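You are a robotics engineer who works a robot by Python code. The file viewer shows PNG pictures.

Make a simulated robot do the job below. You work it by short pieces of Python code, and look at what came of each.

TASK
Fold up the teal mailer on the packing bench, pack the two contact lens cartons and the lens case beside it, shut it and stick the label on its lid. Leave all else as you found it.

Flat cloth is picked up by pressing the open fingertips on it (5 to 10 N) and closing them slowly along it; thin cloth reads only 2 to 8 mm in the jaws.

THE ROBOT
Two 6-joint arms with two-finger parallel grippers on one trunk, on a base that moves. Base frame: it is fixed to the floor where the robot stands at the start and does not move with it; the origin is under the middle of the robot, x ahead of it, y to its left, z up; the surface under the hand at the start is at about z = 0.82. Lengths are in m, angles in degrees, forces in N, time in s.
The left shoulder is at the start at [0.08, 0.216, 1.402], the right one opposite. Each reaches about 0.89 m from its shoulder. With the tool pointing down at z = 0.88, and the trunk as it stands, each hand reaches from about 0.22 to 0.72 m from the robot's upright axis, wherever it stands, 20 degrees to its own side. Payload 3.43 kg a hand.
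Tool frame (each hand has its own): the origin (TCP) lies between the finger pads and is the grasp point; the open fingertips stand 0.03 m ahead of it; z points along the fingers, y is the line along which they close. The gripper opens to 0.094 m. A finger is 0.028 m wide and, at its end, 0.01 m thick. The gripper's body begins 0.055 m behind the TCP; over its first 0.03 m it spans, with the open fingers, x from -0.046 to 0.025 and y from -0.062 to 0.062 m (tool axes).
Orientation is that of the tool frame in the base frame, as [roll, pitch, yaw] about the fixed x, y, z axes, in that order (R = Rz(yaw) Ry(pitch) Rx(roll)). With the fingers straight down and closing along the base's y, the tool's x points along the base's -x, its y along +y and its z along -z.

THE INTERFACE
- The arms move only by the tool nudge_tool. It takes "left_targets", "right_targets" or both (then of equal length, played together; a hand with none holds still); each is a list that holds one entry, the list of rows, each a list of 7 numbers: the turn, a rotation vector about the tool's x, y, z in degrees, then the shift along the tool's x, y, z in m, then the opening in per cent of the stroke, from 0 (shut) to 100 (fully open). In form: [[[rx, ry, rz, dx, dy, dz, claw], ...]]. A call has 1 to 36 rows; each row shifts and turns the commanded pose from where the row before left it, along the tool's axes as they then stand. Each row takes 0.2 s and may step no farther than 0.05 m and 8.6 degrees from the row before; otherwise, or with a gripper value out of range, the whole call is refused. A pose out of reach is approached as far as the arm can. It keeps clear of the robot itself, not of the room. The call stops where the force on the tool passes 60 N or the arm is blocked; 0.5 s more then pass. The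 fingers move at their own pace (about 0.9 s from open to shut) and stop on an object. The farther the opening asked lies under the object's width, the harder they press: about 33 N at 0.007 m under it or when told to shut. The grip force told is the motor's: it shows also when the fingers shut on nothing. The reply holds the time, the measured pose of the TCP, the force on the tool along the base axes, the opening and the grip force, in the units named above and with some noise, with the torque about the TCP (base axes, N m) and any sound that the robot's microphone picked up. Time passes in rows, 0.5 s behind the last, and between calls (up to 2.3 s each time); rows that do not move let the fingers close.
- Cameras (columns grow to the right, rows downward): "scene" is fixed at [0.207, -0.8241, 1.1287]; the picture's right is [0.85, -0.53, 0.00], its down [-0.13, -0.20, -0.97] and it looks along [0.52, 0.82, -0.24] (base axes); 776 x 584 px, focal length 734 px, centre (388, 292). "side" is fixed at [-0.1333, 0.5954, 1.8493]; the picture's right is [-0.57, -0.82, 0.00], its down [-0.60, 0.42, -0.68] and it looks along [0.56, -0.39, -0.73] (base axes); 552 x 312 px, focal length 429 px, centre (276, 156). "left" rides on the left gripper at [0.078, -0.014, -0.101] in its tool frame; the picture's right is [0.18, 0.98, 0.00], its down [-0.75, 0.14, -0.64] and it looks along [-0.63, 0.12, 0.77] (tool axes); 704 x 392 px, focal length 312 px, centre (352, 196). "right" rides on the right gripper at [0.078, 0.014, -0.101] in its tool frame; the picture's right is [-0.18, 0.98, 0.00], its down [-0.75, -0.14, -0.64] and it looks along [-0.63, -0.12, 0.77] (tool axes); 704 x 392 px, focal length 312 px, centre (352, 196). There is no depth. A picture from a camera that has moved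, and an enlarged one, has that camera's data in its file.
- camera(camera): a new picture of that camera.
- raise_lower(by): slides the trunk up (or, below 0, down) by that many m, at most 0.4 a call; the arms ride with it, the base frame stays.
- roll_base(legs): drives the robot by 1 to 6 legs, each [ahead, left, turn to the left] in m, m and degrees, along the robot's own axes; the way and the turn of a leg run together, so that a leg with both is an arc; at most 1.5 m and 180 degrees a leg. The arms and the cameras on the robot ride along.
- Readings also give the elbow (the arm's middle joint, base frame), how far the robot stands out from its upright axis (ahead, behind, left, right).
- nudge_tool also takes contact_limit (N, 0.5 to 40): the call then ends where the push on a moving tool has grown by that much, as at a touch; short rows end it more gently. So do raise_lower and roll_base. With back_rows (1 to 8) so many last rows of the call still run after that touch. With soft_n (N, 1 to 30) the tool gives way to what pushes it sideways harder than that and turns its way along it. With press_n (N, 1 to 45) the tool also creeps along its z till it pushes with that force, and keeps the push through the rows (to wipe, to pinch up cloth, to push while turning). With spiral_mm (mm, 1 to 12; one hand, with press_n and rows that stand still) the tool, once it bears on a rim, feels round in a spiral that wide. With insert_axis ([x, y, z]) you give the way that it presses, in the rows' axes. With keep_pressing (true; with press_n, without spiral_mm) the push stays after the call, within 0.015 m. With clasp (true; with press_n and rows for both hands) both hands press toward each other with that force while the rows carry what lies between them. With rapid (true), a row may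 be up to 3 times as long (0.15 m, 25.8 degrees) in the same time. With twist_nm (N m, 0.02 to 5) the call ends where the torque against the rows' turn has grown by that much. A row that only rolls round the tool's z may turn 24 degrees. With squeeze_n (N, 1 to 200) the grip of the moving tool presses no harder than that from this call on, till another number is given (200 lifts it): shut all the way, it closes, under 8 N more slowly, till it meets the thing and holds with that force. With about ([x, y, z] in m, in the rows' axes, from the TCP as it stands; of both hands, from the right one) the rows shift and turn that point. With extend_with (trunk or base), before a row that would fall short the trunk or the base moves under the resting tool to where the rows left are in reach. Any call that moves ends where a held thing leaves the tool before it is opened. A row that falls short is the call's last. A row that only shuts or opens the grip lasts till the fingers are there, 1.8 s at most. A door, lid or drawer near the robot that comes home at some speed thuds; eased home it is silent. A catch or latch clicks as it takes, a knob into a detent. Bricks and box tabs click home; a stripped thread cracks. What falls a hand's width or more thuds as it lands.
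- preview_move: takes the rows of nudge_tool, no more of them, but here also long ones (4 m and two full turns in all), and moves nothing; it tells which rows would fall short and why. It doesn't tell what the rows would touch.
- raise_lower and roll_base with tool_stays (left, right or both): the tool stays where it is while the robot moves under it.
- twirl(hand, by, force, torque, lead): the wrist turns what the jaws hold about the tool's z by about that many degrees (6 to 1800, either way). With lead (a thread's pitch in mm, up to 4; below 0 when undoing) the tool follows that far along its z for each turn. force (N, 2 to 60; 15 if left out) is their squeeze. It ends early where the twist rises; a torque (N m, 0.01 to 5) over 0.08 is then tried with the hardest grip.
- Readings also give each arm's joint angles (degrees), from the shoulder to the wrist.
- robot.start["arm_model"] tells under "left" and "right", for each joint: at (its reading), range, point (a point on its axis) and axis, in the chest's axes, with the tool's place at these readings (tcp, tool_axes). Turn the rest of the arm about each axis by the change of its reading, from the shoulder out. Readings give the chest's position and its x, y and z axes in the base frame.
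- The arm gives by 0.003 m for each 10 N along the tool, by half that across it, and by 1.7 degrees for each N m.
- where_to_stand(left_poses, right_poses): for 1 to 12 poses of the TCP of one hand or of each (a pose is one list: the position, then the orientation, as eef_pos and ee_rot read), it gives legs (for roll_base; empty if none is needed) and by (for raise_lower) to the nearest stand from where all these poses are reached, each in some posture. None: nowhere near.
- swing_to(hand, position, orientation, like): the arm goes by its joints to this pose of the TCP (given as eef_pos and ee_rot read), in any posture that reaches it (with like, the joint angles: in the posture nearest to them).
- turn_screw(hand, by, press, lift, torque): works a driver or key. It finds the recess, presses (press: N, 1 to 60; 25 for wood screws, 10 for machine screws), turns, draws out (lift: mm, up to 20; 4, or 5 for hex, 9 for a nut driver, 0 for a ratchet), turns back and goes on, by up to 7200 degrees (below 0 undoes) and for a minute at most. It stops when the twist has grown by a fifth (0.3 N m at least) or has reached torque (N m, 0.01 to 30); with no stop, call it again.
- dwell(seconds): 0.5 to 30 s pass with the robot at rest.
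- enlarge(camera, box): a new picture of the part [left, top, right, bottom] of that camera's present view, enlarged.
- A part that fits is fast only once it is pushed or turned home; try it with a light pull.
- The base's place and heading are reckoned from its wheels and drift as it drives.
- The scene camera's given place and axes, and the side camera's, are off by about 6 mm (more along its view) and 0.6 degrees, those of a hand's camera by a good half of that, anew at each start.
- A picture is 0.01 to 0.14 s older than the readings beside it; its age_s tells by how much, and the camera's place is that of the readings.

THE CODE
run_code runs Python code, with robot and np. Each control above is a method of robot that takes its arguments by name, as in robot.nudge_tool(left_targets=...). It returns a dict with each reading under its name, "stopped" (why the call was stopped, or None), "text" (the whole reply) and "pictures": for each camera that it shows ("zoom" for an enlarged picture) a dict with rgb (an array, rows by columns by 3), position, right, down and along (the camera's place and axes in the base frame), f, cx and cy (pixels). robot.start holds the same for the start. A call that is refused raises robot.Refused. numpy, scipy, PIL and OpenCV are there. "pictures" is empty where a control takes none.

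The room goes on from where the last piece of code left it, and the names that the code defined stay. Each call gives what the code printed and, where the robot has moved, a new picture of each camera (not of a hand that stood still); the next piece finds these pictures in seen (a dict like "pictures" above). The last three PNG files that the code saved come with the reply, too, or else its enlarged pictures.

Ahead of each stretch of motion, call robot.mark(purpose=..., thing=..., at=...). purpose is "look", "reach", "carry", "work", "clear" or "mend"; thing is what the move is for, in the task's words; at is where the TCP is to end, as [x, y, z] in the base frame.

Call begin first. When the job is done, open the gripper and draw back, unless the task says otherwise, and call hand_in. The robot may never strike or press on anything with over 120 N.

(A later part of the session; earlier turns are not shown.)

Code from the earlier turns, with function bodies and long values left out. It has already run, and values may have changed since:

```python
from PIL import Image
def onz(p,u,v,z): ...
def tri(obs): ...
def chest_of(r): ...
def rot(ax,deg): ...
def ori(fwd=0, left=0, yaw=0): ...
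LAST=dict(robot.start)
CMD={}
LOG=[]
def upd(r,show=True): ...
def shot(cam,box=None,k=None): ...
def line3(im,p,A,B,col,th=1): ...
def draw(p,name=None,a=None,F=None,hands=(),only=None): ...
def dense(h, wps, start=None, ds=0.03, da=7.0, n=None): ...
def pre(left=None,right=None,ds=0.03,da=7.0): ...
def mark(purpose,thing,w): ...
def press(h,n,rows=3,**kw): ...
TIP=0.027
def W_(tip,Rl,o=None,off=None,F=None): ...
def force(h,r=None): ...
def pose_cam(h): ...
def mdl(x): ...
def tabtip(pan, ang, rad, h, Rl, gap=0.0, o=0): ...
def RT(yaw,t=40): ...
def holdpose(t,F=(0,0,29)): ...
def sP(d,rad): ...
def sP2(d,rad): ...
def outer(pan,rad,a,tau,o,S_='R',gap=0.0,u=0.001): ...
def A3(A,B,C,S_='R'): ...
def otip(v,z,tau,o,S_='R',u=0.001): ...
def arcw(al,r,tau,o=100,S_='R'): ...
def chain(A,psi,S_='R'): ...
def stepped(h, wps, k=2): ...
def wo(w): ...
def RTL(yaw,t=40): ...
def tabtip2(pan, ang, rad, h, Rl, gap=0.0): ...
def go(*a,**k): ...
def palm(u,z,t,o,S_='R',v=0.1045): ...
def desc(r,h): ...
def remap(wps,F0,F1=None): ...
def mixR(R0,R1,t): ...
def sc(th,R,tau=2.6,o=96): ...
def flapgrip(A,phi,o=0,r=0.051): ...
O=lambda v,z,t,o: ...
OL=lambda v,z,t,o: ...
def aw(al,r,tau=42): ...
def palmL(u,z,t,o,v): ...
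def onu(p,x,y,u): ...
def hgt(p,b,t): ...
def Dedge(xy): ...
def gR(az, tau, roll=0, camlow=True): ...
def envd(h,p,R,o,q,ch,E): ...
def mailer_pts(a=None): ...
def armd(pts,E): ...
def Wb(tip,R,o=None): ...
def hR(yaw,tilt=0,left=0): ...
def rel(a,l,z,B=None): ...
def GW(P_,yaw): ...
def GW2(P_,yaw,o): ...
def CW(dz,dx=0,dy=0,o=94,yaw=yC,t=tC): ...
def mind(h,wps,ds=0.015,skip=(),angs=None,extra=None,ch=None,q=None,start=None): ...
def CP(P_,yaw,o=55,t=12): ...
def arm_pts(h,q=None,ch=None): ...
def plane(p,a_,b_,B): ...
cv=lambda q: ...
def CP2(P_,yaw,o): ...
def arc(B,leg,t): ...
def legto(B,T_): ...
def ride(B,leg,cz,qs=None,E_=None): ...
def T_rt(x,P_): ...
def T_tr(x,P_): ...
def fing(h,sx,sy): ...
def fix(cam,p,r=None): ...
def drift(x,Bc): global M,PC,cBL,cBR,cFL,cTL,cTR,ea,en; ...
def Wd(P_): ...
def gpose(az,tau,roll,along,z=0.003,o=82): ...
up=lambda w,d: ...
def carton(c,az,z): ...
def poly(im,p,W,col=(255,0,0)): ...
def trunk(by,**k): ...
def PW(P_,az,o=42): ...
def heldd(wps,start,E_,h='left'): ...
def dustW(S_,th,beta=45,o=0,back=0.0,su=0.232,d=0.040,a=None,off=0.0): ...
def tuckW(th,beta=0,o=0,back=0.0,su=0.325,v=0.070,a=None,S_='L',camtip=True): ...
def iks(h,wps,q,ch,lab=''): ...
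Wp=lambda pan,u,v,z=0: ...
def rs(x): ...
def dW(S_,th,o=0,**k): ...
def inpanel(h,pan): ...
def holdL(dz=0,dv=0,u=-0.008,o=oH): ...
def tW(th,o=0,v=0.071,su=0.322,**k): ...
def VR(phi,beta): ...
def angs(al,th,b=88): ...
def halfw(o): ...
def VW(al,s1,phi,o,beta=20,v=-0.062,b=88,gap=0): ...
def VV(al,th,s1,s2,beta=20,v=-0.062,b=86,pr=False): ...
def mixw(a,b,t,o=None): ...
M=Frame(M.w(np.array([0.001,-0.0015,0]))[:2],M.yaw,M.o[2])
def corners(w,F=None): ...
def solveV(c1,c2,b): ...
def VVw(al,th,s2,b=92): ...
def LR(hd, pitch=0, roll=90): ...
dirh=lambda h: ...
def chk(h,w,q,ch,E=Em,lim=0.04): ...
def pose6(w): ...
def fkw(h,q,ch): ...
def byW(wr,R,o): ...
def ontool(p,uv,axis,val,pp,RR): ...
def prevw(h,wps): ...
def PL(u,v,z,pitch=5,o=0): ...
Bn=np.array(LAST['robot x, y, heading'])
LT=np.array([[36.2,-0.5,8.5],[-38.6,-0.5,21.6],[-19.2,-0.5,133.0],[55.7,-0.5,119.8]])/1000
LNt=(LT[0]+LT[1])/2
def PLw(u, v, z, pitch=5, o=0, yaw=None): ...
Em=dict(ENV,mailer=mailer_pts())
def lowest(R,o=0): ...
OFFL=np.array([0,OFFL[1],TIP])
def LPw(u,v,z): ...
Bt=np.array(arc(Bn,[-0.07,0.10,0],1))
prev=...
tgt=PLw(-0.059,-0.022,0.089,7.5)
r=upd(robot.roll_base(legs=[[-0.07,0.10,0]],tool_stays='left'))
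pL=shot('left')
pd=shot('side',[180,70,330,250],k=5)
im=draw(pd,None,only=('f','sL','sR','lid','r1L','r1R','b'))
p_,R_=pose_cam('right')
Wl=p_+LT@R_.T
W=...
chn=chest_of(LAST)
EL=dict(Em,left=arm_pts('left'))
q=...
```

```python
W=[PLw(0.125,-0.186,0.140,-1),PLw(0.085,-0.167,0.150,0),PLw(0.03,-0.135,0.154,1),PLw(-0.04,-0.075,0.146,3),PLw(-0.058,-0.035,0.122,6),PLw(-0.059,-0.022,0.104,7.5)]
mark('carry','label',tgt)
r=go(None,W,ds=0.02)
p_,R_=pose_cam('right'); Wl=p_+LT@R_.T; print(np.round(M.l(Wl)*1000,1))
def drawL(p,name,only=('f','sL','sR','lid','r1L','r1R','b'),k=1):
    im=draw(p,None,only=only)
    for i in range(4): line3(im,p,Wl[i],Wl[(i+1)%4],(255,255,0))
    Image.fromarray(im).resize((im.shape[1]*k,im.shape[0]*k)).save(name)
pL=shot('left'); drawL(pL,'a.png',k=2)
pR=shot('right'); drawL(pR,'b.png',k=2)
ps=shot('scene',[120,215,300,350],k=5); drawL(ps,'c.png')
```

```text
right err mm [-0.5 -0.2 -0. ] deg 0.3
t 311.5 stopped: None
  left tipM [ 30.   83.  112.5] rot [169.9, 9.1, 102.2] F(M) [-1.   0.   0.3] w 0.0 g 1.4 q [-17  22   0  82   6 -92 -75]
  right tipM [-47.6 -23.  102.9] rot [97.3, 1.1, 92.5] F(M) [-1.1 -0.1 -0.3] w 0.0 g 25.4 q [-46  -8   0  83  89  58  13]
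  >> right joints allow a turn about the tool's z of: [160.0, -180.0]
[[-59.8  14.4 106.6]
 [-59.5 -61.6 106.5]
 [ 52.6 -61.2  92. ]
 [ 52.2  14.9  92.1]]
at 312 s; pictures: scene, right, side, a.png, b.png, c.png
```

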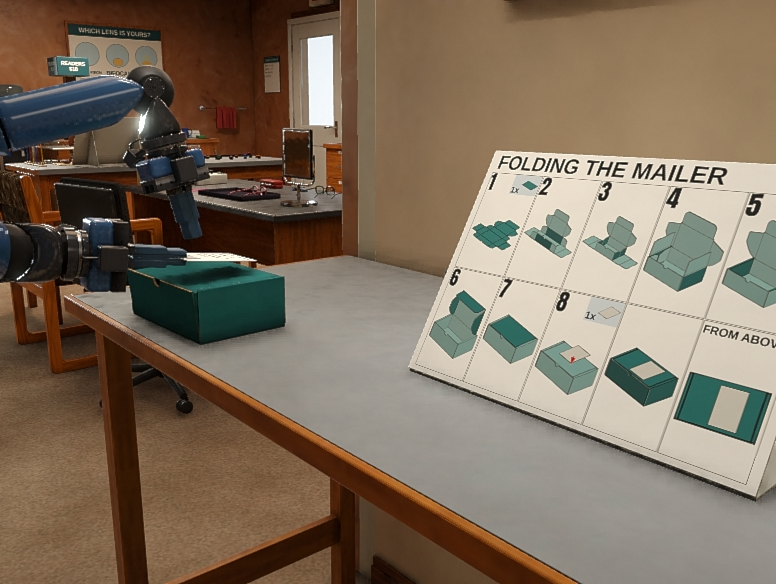

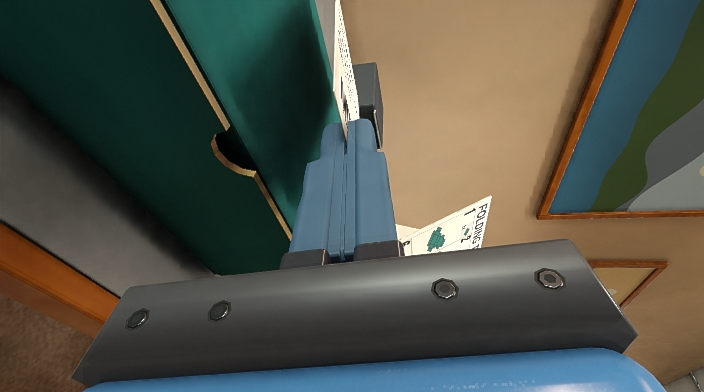

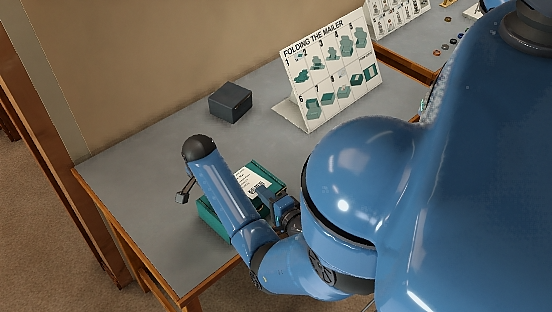

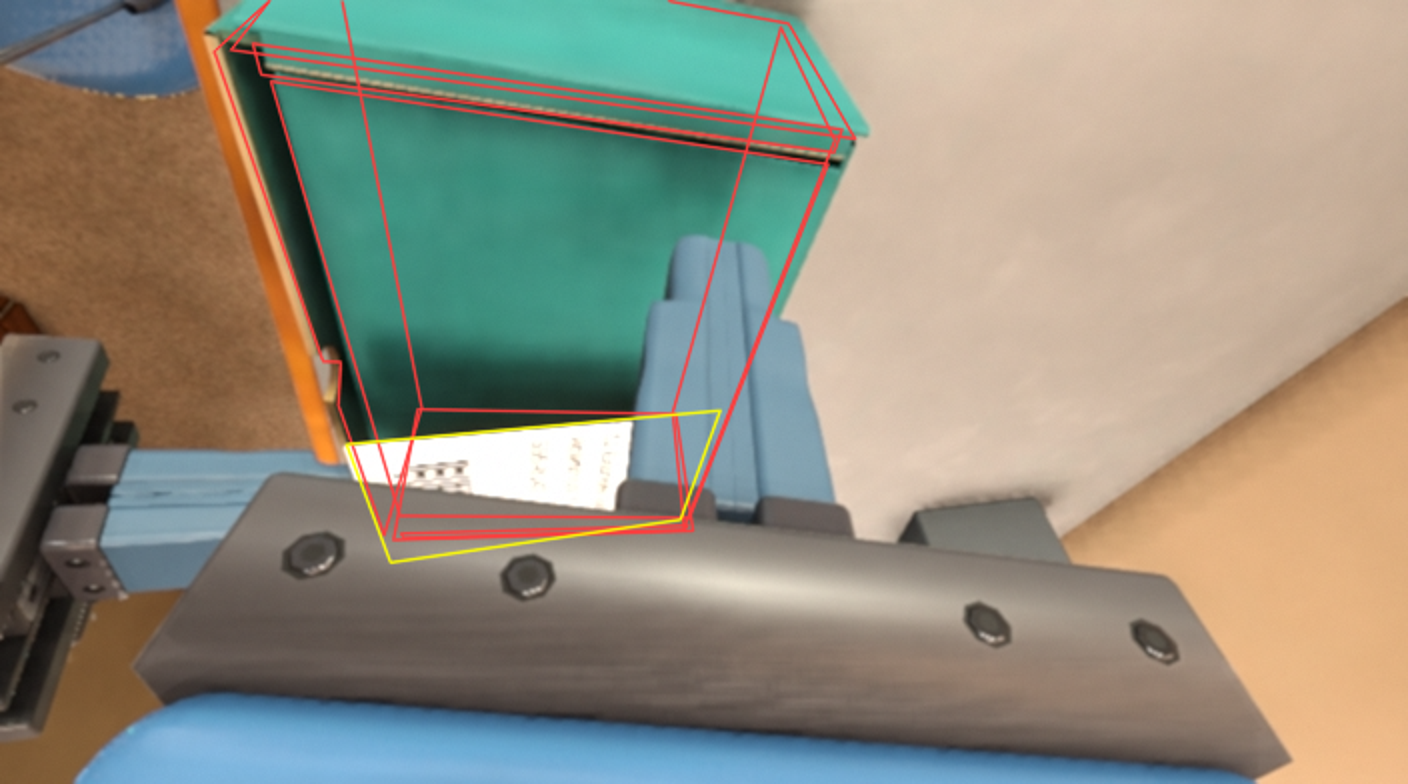

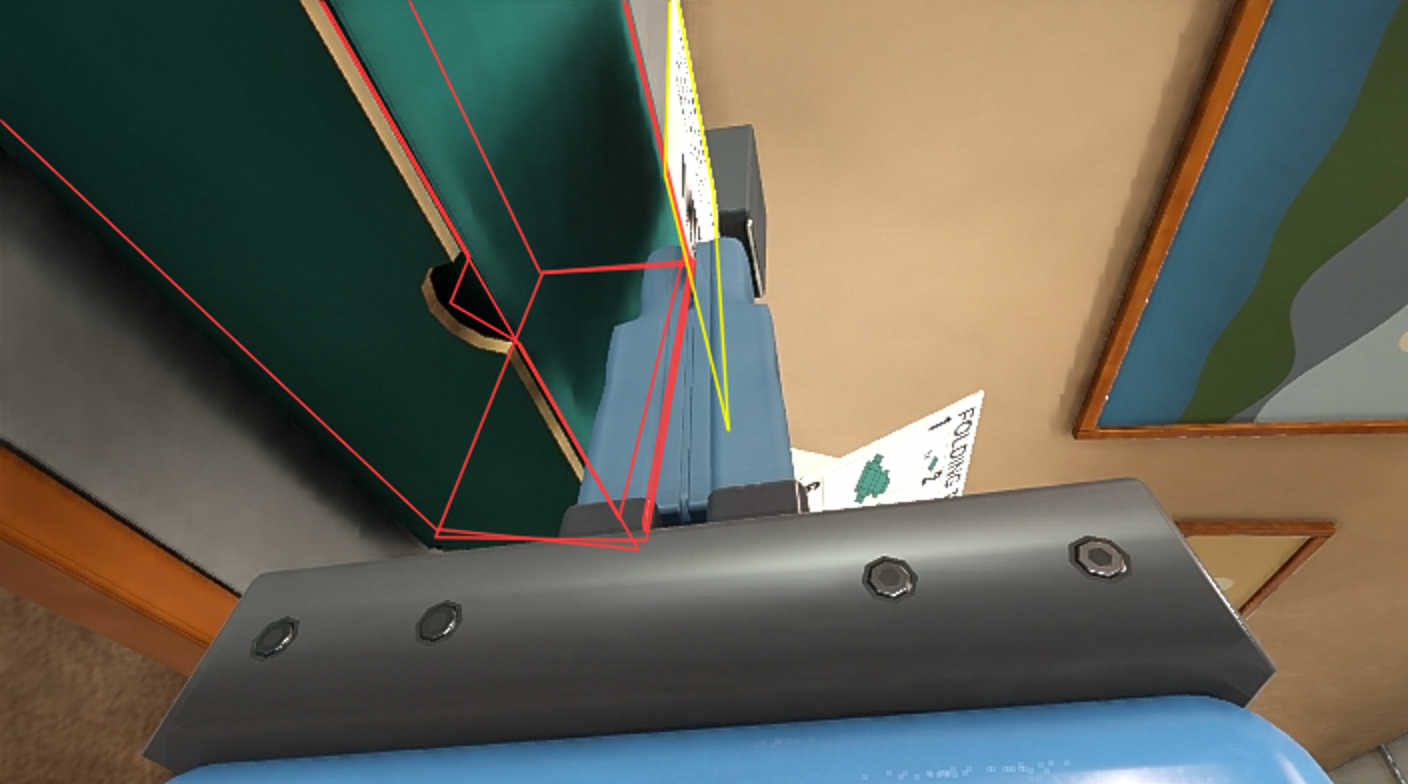

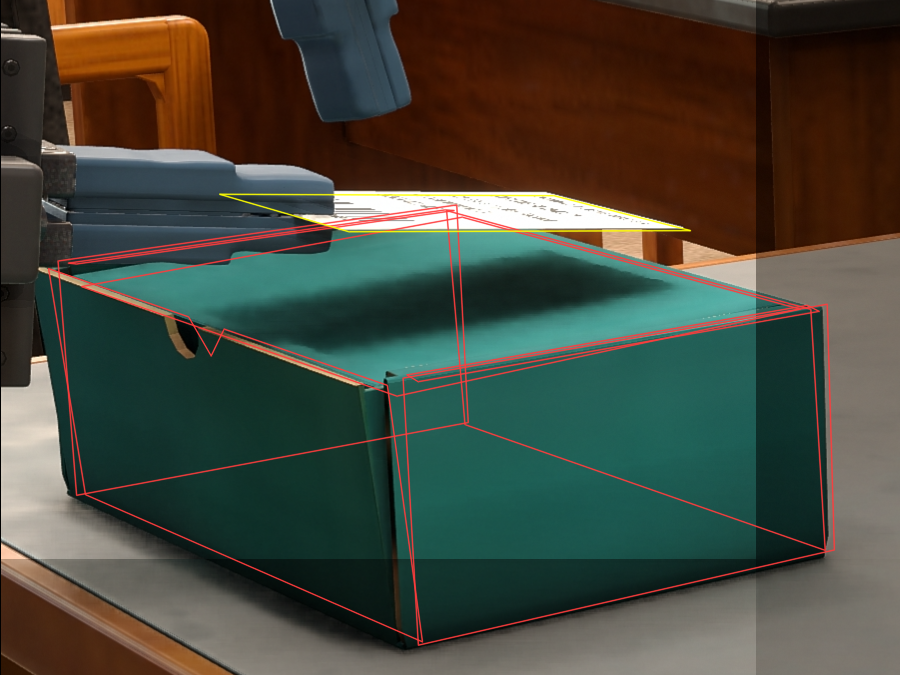

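```python
pd=shot('side',[225,152,295,212],k=14); Image.fromarray(np.clip(np.asarray(pd['rgb']).astype(float)**0.8*3.4,0,255).astype(np.uint8)).save('a.png'); drawL(pd,'b.png'); print(pd['rgb'].shape)
ps=shot('scene',[120,235,300,350],k=6); Image.fromarray(np.clip(np.asarray(ps['rgb']).astype(float)**0.8*3.8,0,255).astype(np.uint8)).save('c.png')
```

```text
(840, 980, 3)
at 312 s; pictures: a.png, b.png, c.png
```

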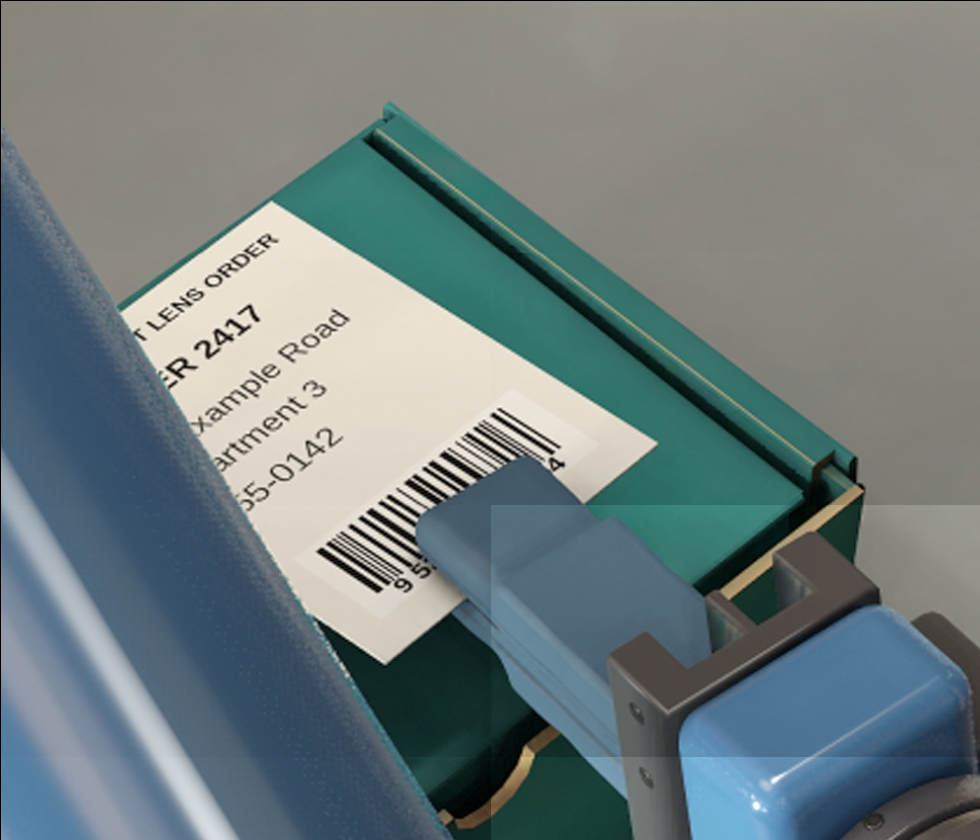

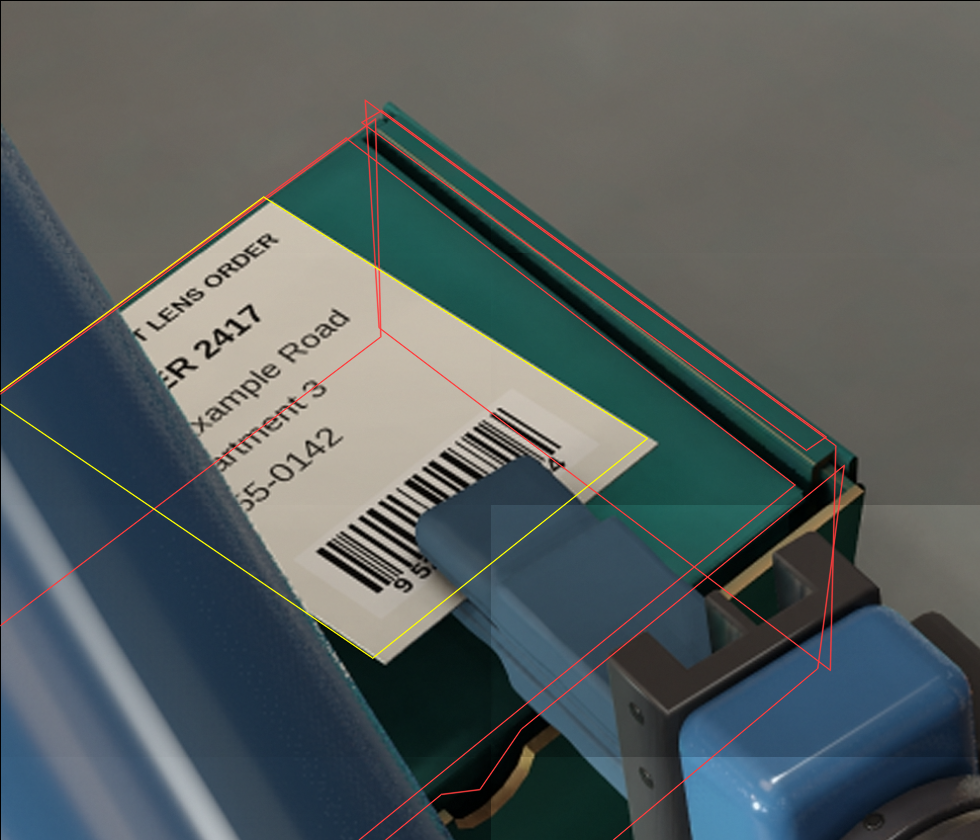

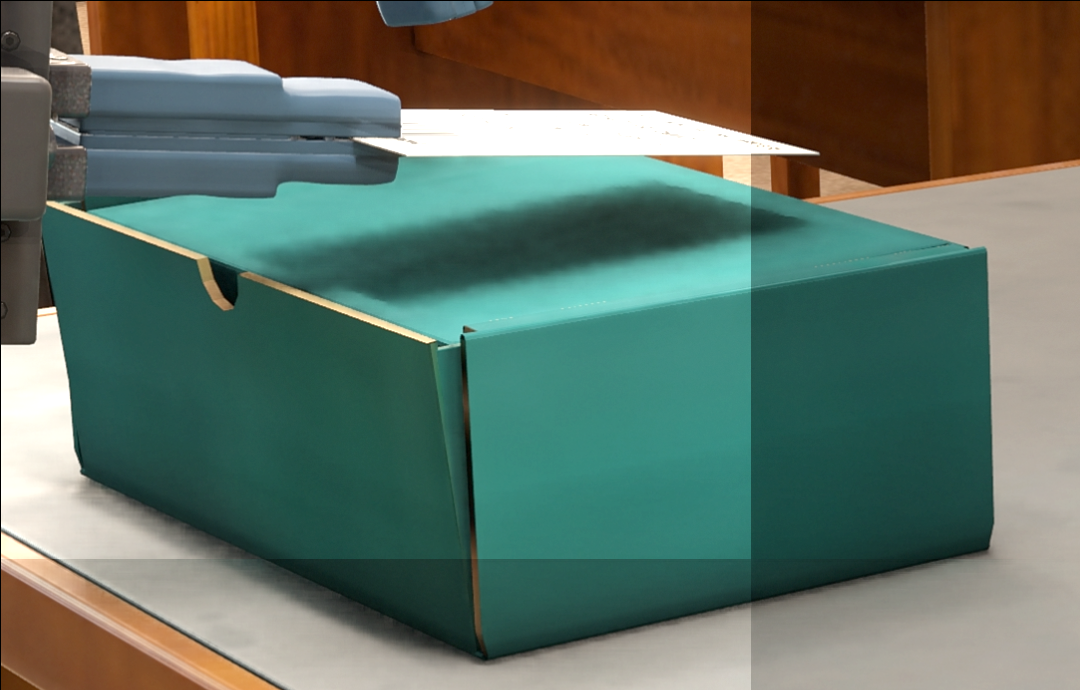

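```python
P3={'lab far R':((272,201),(820,154)),'lab near R':((658,443),(410,156)),'wall R back':((389,102),(985,248)),'wall R front':((857,458),(465,335)),'front top R':((864,490),(431,344))}
for k,(a,b) in P3.items():
    X,res=tri([(pd,*a),(ps,*b)]); print(k,np.round(M.l(X)*1000,1),res)
for k,uv,z in(('lid front R',(803,495),0.069),('lid back R',(362,139),0.0745),('lid back edge',(200,246),0.0735),('lid front edge',(700,581),0.069)): print(k,np.round(M.l(onz(pd,*uv,M.o[2]+z))*1000,1))
for k,uv,z in(('lab far R',(272,201),0.092),('lab near R',(658,443),0.1065),('lab near L',(386,664),0.1066)): print(k,np.round(M.l(onz(pd,*uv,M.o[2]+z))*1000,1))
```

```text
lab far R [ 50.  -61.2  92.9] [array([ 0. , -0.5]), array([-0.3,  0.4])]
lab near R [-62.1 -61.9 107.3] [array([-0.2, -0.9]), array([-0.7,  0.6])]
wall R back [  65.4 -109.1   74.5] [array([0.2, 0. ]), array([0.1, 0. ])]
wall R front [ -75.1 -106.7   74.6] [array([-0.5, -1.4]), array([-1.2,  1. ])]
front top R [ -81.1 -102.4   72.8] [array([-0.1, -0.6]), array([-0.5,  0.4])]
lid front R [-71.2 -95.   69. ]
lid back R [ 61.7 -97.4  74.5]
lid back edge [ 64.9 -52.9  73.5]
lid front edge [-71.5 -64.2  69. ]
lab far R [ 50.4 -61.6  92. ]
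lab near R [-61.9 -62.2 106.5]
lab near L [-62.8  13.6 106.6]
at 312 s; pictures: none, as the robot has not moved
```

```python
p_,R_=pose_cam('right'); pc_,Rc_=CMD['right']
cen=pc_+Rc_@LT.mean(0); Rz=rot([0,0,1],-1.2)
def adj(du,dv,dz,o=0): return (cen+Rz@(pc_-cen)+M.R@np.array([du,dv,dz]),Rz@Rc_,o)
WR=[adj(0.0025,0.003,-0.010),adj(0.0025,0.003,-0.0178)]
WL=[W_([0.036,0.03,0.112],ori(7,11,-90),0,OFFL),LPw(0.041,-0.020,0.090)]
chn=chest_of(LAST); q=np.array(LAST['left_joint angles'])
for w in WL: q,m=chk('left',w,q,chn,E=dict(Em,right=arm_pts('right')),lim=0.05); print(m)
mark('carry','label',WR[-1])
r=go(WL,WR,ds=0.014)
p_,R_=pose_cam('right'); Wl=p_+LT@R_.T; print(np.round(M.l(Wl)*1000,1))
pl2,Rl2=pose_cam('left'); print(np.round(M.l(pl2+Rl2@OFFL)*1000,1))
ps=shot('scene',[120,225,300,330],k=6); Image.fromarray(np.clip(np.asarray(ps['rgb']).astype(float)**0.85*2.4,0,255).astype(np.uint8)).save('c.png')
pL=shot('left'); drawL(pL,'a.png',k=2)
```

```text
q[-23, 27, 75, 3, -89, -69]  elbow [0.22 0.35 1.14] wr [0.53 0.31 1.17] fing-mailer 38
q[-29, 32, 63, -2, -82, -63]  elbow [0.24 0.32 1.15] wr [0.55 0.25 1.14] fing-mailer 17
left err mm [-0.9  0.3  2.3] deg 0.3
right err mm [-0.2  0.2 -0.4] deg 0.3
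t 313.8 stopped: None
  left tipM [ 49.5 -19.6  94.2] rot [167.9, 4.1, 101.9] F(M) [0.3 0.1 0. ] w 0.0 g 1.4 q [-29  31   0  64  -2 -83 -64]
  right tipM [-44.8 -18.8  84.7] rot [97.3, 1.0, 90.9] F(M) [ 0.1 -0.2 -0.2] w 0.0 g 25.8 q [-46  -5   0  76  88  60  17]
  >> left joints allow a turn about the tool's z of: [100.0, -230.0] | right joints allow a turn about the tool's z of: [150.0, -180.0]
[[-54.2  19.9  88.1]
 [-55.9 -56.   88.1]
 [ 56.2 -58.7  73.5]
 [ 57.8  17.4  73.6]]
[ 39.8 -19.2  91.3]
Traceback (most recent call last):
  File "code222", line 12, in <module>
    ps=shot('scene',[120,225,300,330],k=6); Image.fromarray(np.clip(np.asarray(ps['rgb']).astype(float)**0.85*2.4,0,255).astype(np.uint8)).save('c.png')
  File "code11", line 11, in shot
    return fix(cam,p)
  File "code148", line 5, in fix
    q=_fix0(cam,p,r)
  File "code11", line 5, in fix
    if cam in FC: return adj(p,FC[cam])
                         ~~~^^^^^^^^^^^
TypeError: adj() missing 1 required positional argument: 'dz'
at 314 s; pictures: scene, right, left, side, 1397_zoom.png, 1398_zoom.png, 1399_zoom.png
```

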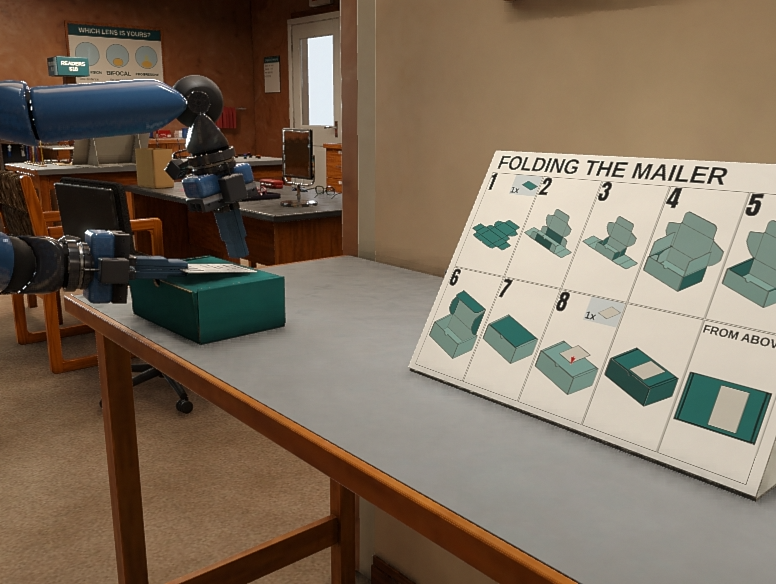

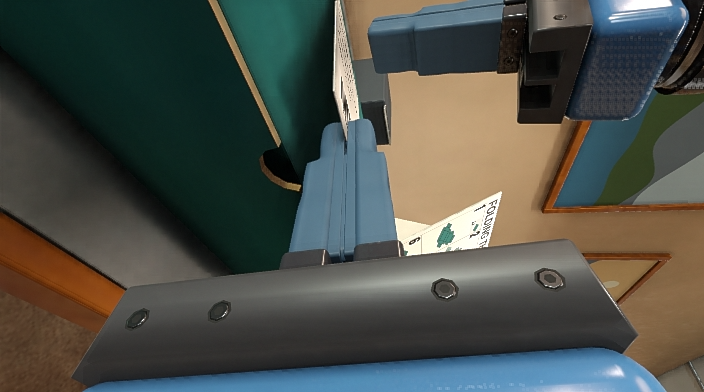

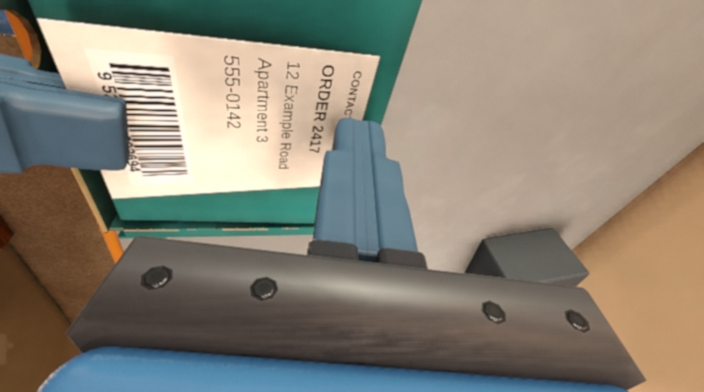

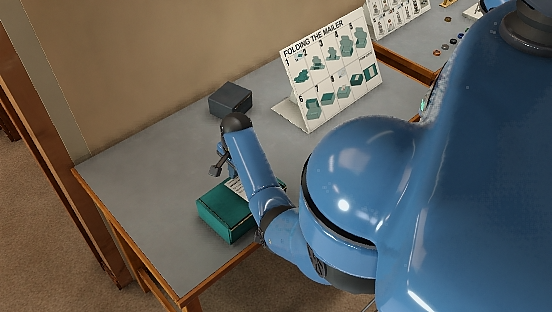

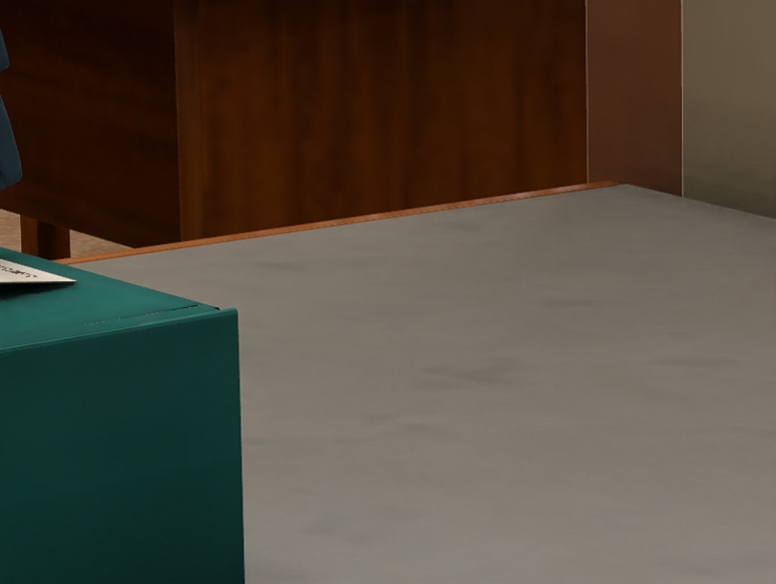

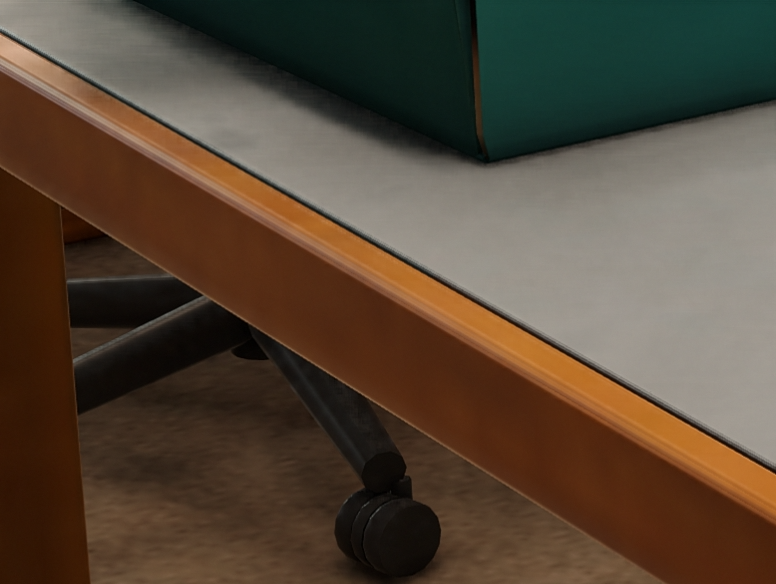

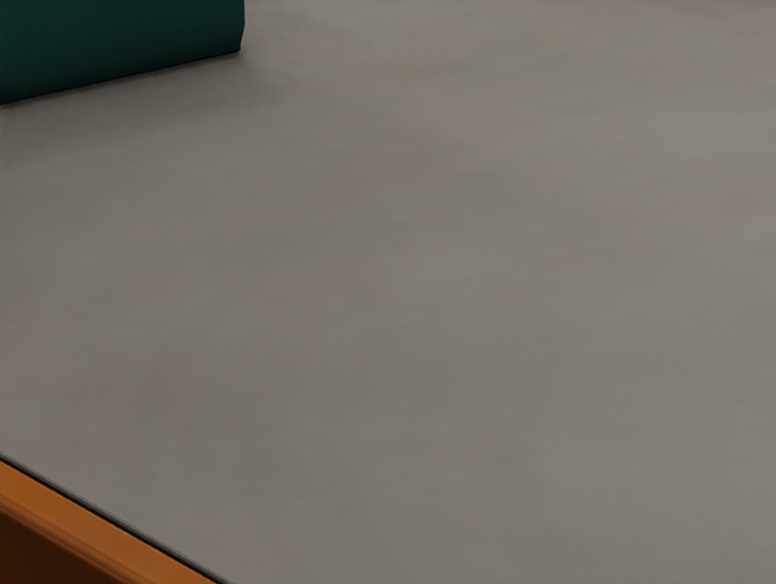

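```python
import linecache,re
radj=adj
found=[]
for k in list(linecache.cache):
    if str(k).startswith('code'):
        src=''.join(linecache.getlines(k))
        for m in re.finditer(r'^def adj\(.*?(?=^\S)',src,flags=re.S|re.M): found.append((k,m.group(0)))
for k,s in found: print(k,s)
```

```text
code6 def adj(p,d):
    q=dict(p); R=Rot.from_rotvec(d[3:]).as_matrix()
    q['position']=np.asarray(p['position'])+d[:3]
    for k in('right','down','along'): q[k]=R@np.asarray(p[k])
    return q

code222 def adj(du,dv,dz,o=0): return (cen+Rz@(pc_-cen)+M.R@np.array([du,dv,dz]),Rz@Rc_,o)
at 314 s; pictures: none, as the robot has not moved
```

```python
exec(found[0][1])
ps=shot('scene',[140,235,290,300],k=7); Image.fromarray(np.clip(np.asarray(ps['rgb']).astype(float)**0.85*2.4,0,255).astype(np.uint8)).save('c.png')
pL=shot('left'); drawL(pL,'a.png',k=2)
pR=shot('right',[230,0,400,200],k=4); Image.fromarray(np.clip(np.asarray(pR['rgb']).astype(float)**0.85*2.4,0,255).astype(np.uint8)).save('b.png')
for k,uv,z in(('label far L',(379.5,56),0.074),('label near L',(38,18),0.088),('label near R',(110,198),0.088),('lid back edge',(405,50),0.0735),('lid front R',(124,221),0.069)): print(k,np.round(M.l(onz(pL,*uv,M.o[2]+z))*1000,1))
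```

```text
label far L [56.8 15.5 74. ]
label near L [-56.6  18.5  88. ]
label near R [-60.  -58.3  88. ]
lid back edge [67.9 19.3 73.5]
lid front R [-69.2 -96.7  69. ]
at 314 s; pictures: c.png, a.png, b.png
```

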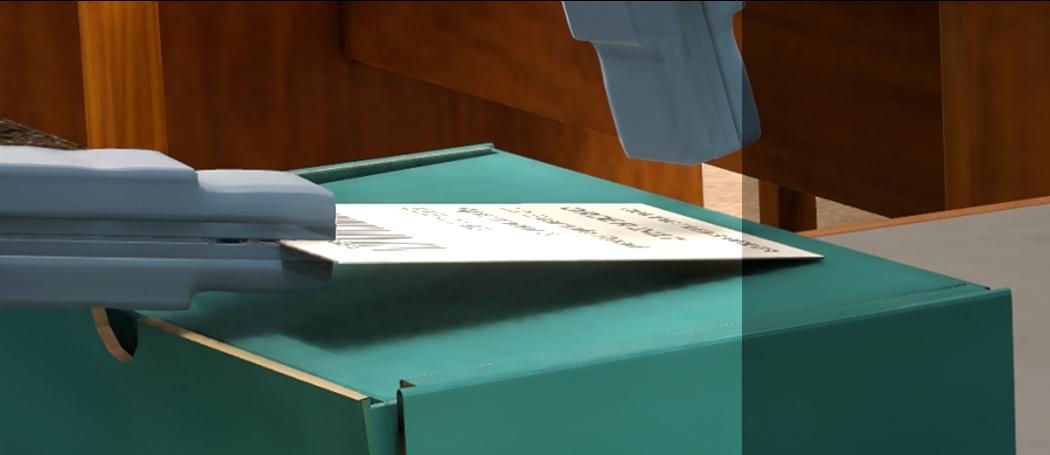

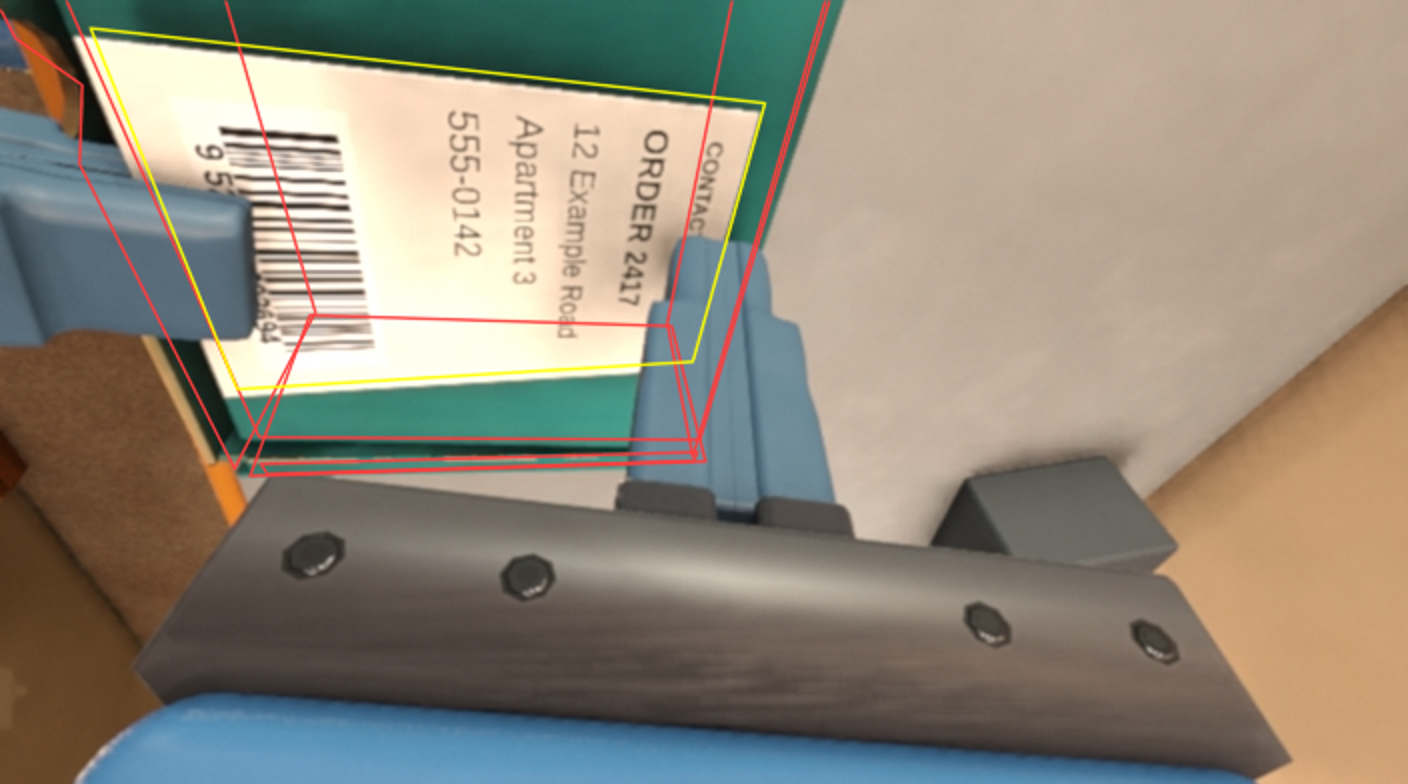

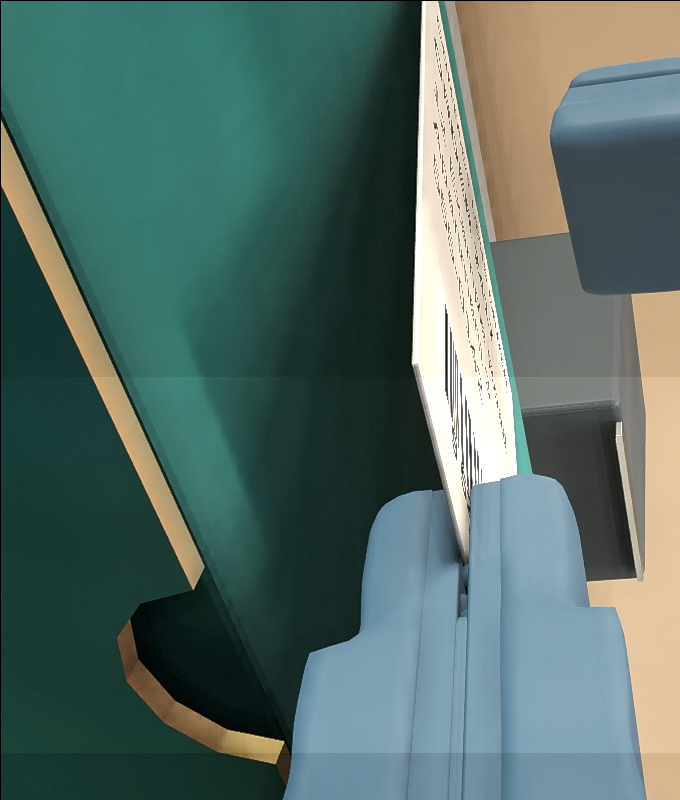

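```python
wl=(CMD['left'][0]+M.R@np.array([0.001,0,-0.0135]),CMD['left'][1],0)
mark('work','label',wl)
r=go([wl],None,ds=0.0045,contact_limit=2.5)
axd=(CMD['left'][1].T@np.array([0,0,-1.])).tolist()
r=press('left',2.5,rows=5,insert_axis=axd,keep_pressing=True)
pl2,Rl2=pose_cam('left'); print(np.round(M.l(pl2+Rl2@OFFL)*1000,1),force('left'),force('right'))
print([l for l in r['text'].split('\n') if not l.startswith(('left_','right_','chest','trunk','robot','stands','time'))])
ps=shot('scene',[140,235,290,300],k=7); Image.fromarray(np.clip(np.asarray(ps['rgb']).astype(float)**0.85*2.4,0,255).astype(np.uint8)).save('c.png')
```

```text
left err mm [-0.2 -0.5  2.9] deg 0.3
t 315.4 stopped: stopped in row 4 (left hand): the force on the tool changed by as much as was asked; the commanded pose now lies on the row's line, as far along as the tool got
  left tipM [ 51.1 -20.4  81.3] rot [168.0, 4.1, 101.9] F(M) [-0.4 -0.4  1.3] w 0.0 g 2.2 q [-29  32   0  61  -2 -80 -64]
  right tipM [-44.6 -19.   84.3] rot [97.3, 1.1, 90.9] F(M) [ 0.1  0.6 -0.7] w 0.0 g 25.1 q [-46  -5   0  76  88  60  17]
  >> left joints allow a turn about the tool's z of: [100.0, -230.0] | stopped in row 4 (left hand): the force on the tool changed by as much as was asked; the commanded pose now lies on the row's line, as far along as the tool got
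t 316.5 stopped: None
  left tipM [ 51.  -20.5  80.9] rot [168.0, 4.1, 101.9] F(M) [-0.5 -0.9  1.8] w 0.0 g 2.3 q [-29  32   0  61  -2 -80 -64]
  right tipM [-44.6 -19.   84.3] rot [97.3, 1.1, 90.9] F(M) [ 0.8 -0.3  0.2] w 0.0 g 25.3 q [-46  -5   0  76  88  60  17]
  >> left joints allow a turn about the tool's z of: [100.0, -230.0]
[ 40.9 -20.3  78. ] [-0.5 -1.2  1.9] [1.  0.1 0.4]
["left joints allow a turn about the tool's z of: [100.0, -230.0]"]
at 317 s; pictures: scene, left, side, c.png
```

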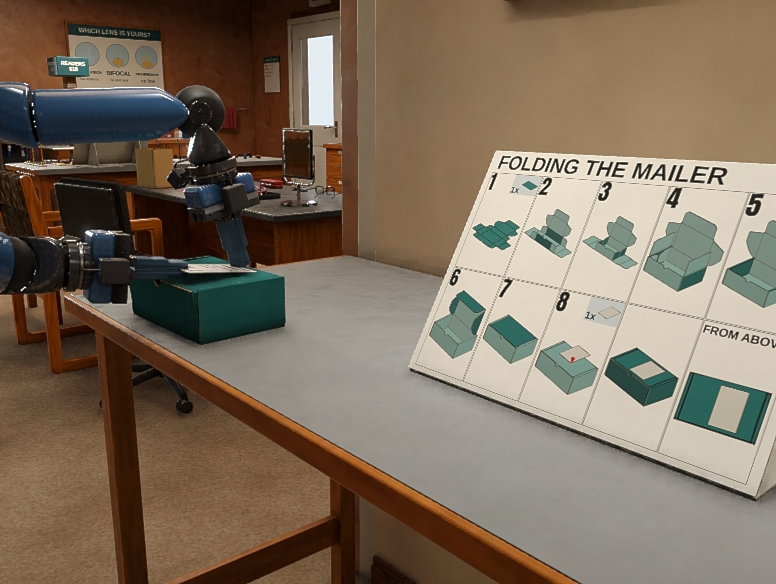

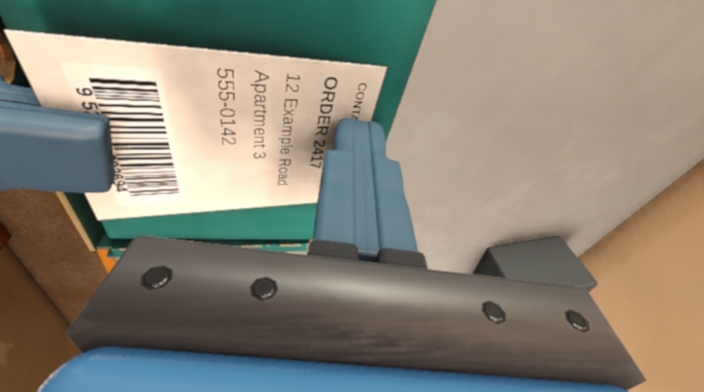

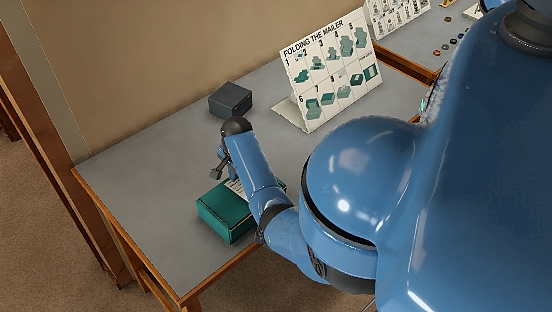

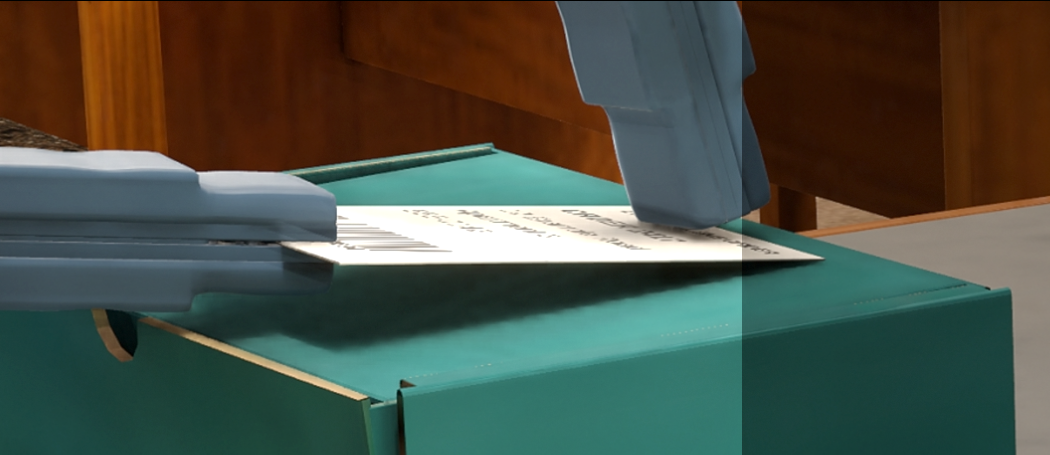

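```python
print(LAST.get('left_still pressing with'))
p0,R0=CMD['right']
w1=(p0+[0,0,0.0008],R0,6.5); w1b=(p0+[0,0,0.0016],R0,6.5)
w2=(p0+M.R@np.array([-0.018,0,0.002]),R0,6.5); w3=(p0+M.R@np.array([-0.05,-0.012,0.008]),R0,6.5)
pre(None,[w1,w1b,w2,w3],ds=0.009)
mark('clear','label',w3)
r=go(None,[w1,w1,w1b,w1b,w2,w3],ds=0.009,allow=True)
print([l for l in r['text'].split('\n') if not l.startswith(('left_','right_','chest','trunk','robot','stands','time'))],LAST.get('left_still pressing with'))
pl2,Rl2=pose_cam('left'); print(np.round(M.l(pl2+Rl2@OFFL)*1000,1),force('left'),force('right'))
ps=shot('scene',[140,235,290,300],k=7); Image.fromarray(np.clip(np.asarray(ps['rgb']).astype(float)**0.85*2.4,0,255).astype(np.uint8)).save('c.png')
pL=shot('left'); Image.fromarray(np.asarray(pL['rgb']).astype(np.uint8)).resize((1408,784)).save('a.png')
```

```text
2.5
8 rows: every row is in reach
right err mm [-0.2  1.3  2.9] deg 0.3
t 319.4 stopped: None
  left tipM [ 51.9 -20.3  77.5] rot [167.9, 4.1, 101.9] F(M) [-0.8  0.4  2.5] w 0.0 g 1.9 q [-29  32   0  60  -2 -79 -64]
  right tipM [-94.7 -29.8  96. ] rot [97.3, 1.1, 90.9] F(M) [-0.2 -0.5 -0.5] w 0.006 g 0.1 q [-53 -12   0  84  91  67  15]
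  >> right joints allow a turn about the tool's z of: [150.0, -180.0]
["right joints allow a turn about the tool's z of: [150.0, -180.0]"] 2.5
[ 39.2 -20.7  74.5] [-1.1  0.   2.6] [ 0.1 -0.3 -0.3]
at 319 s; pictures: scene, right, side, c.png, a.png
```

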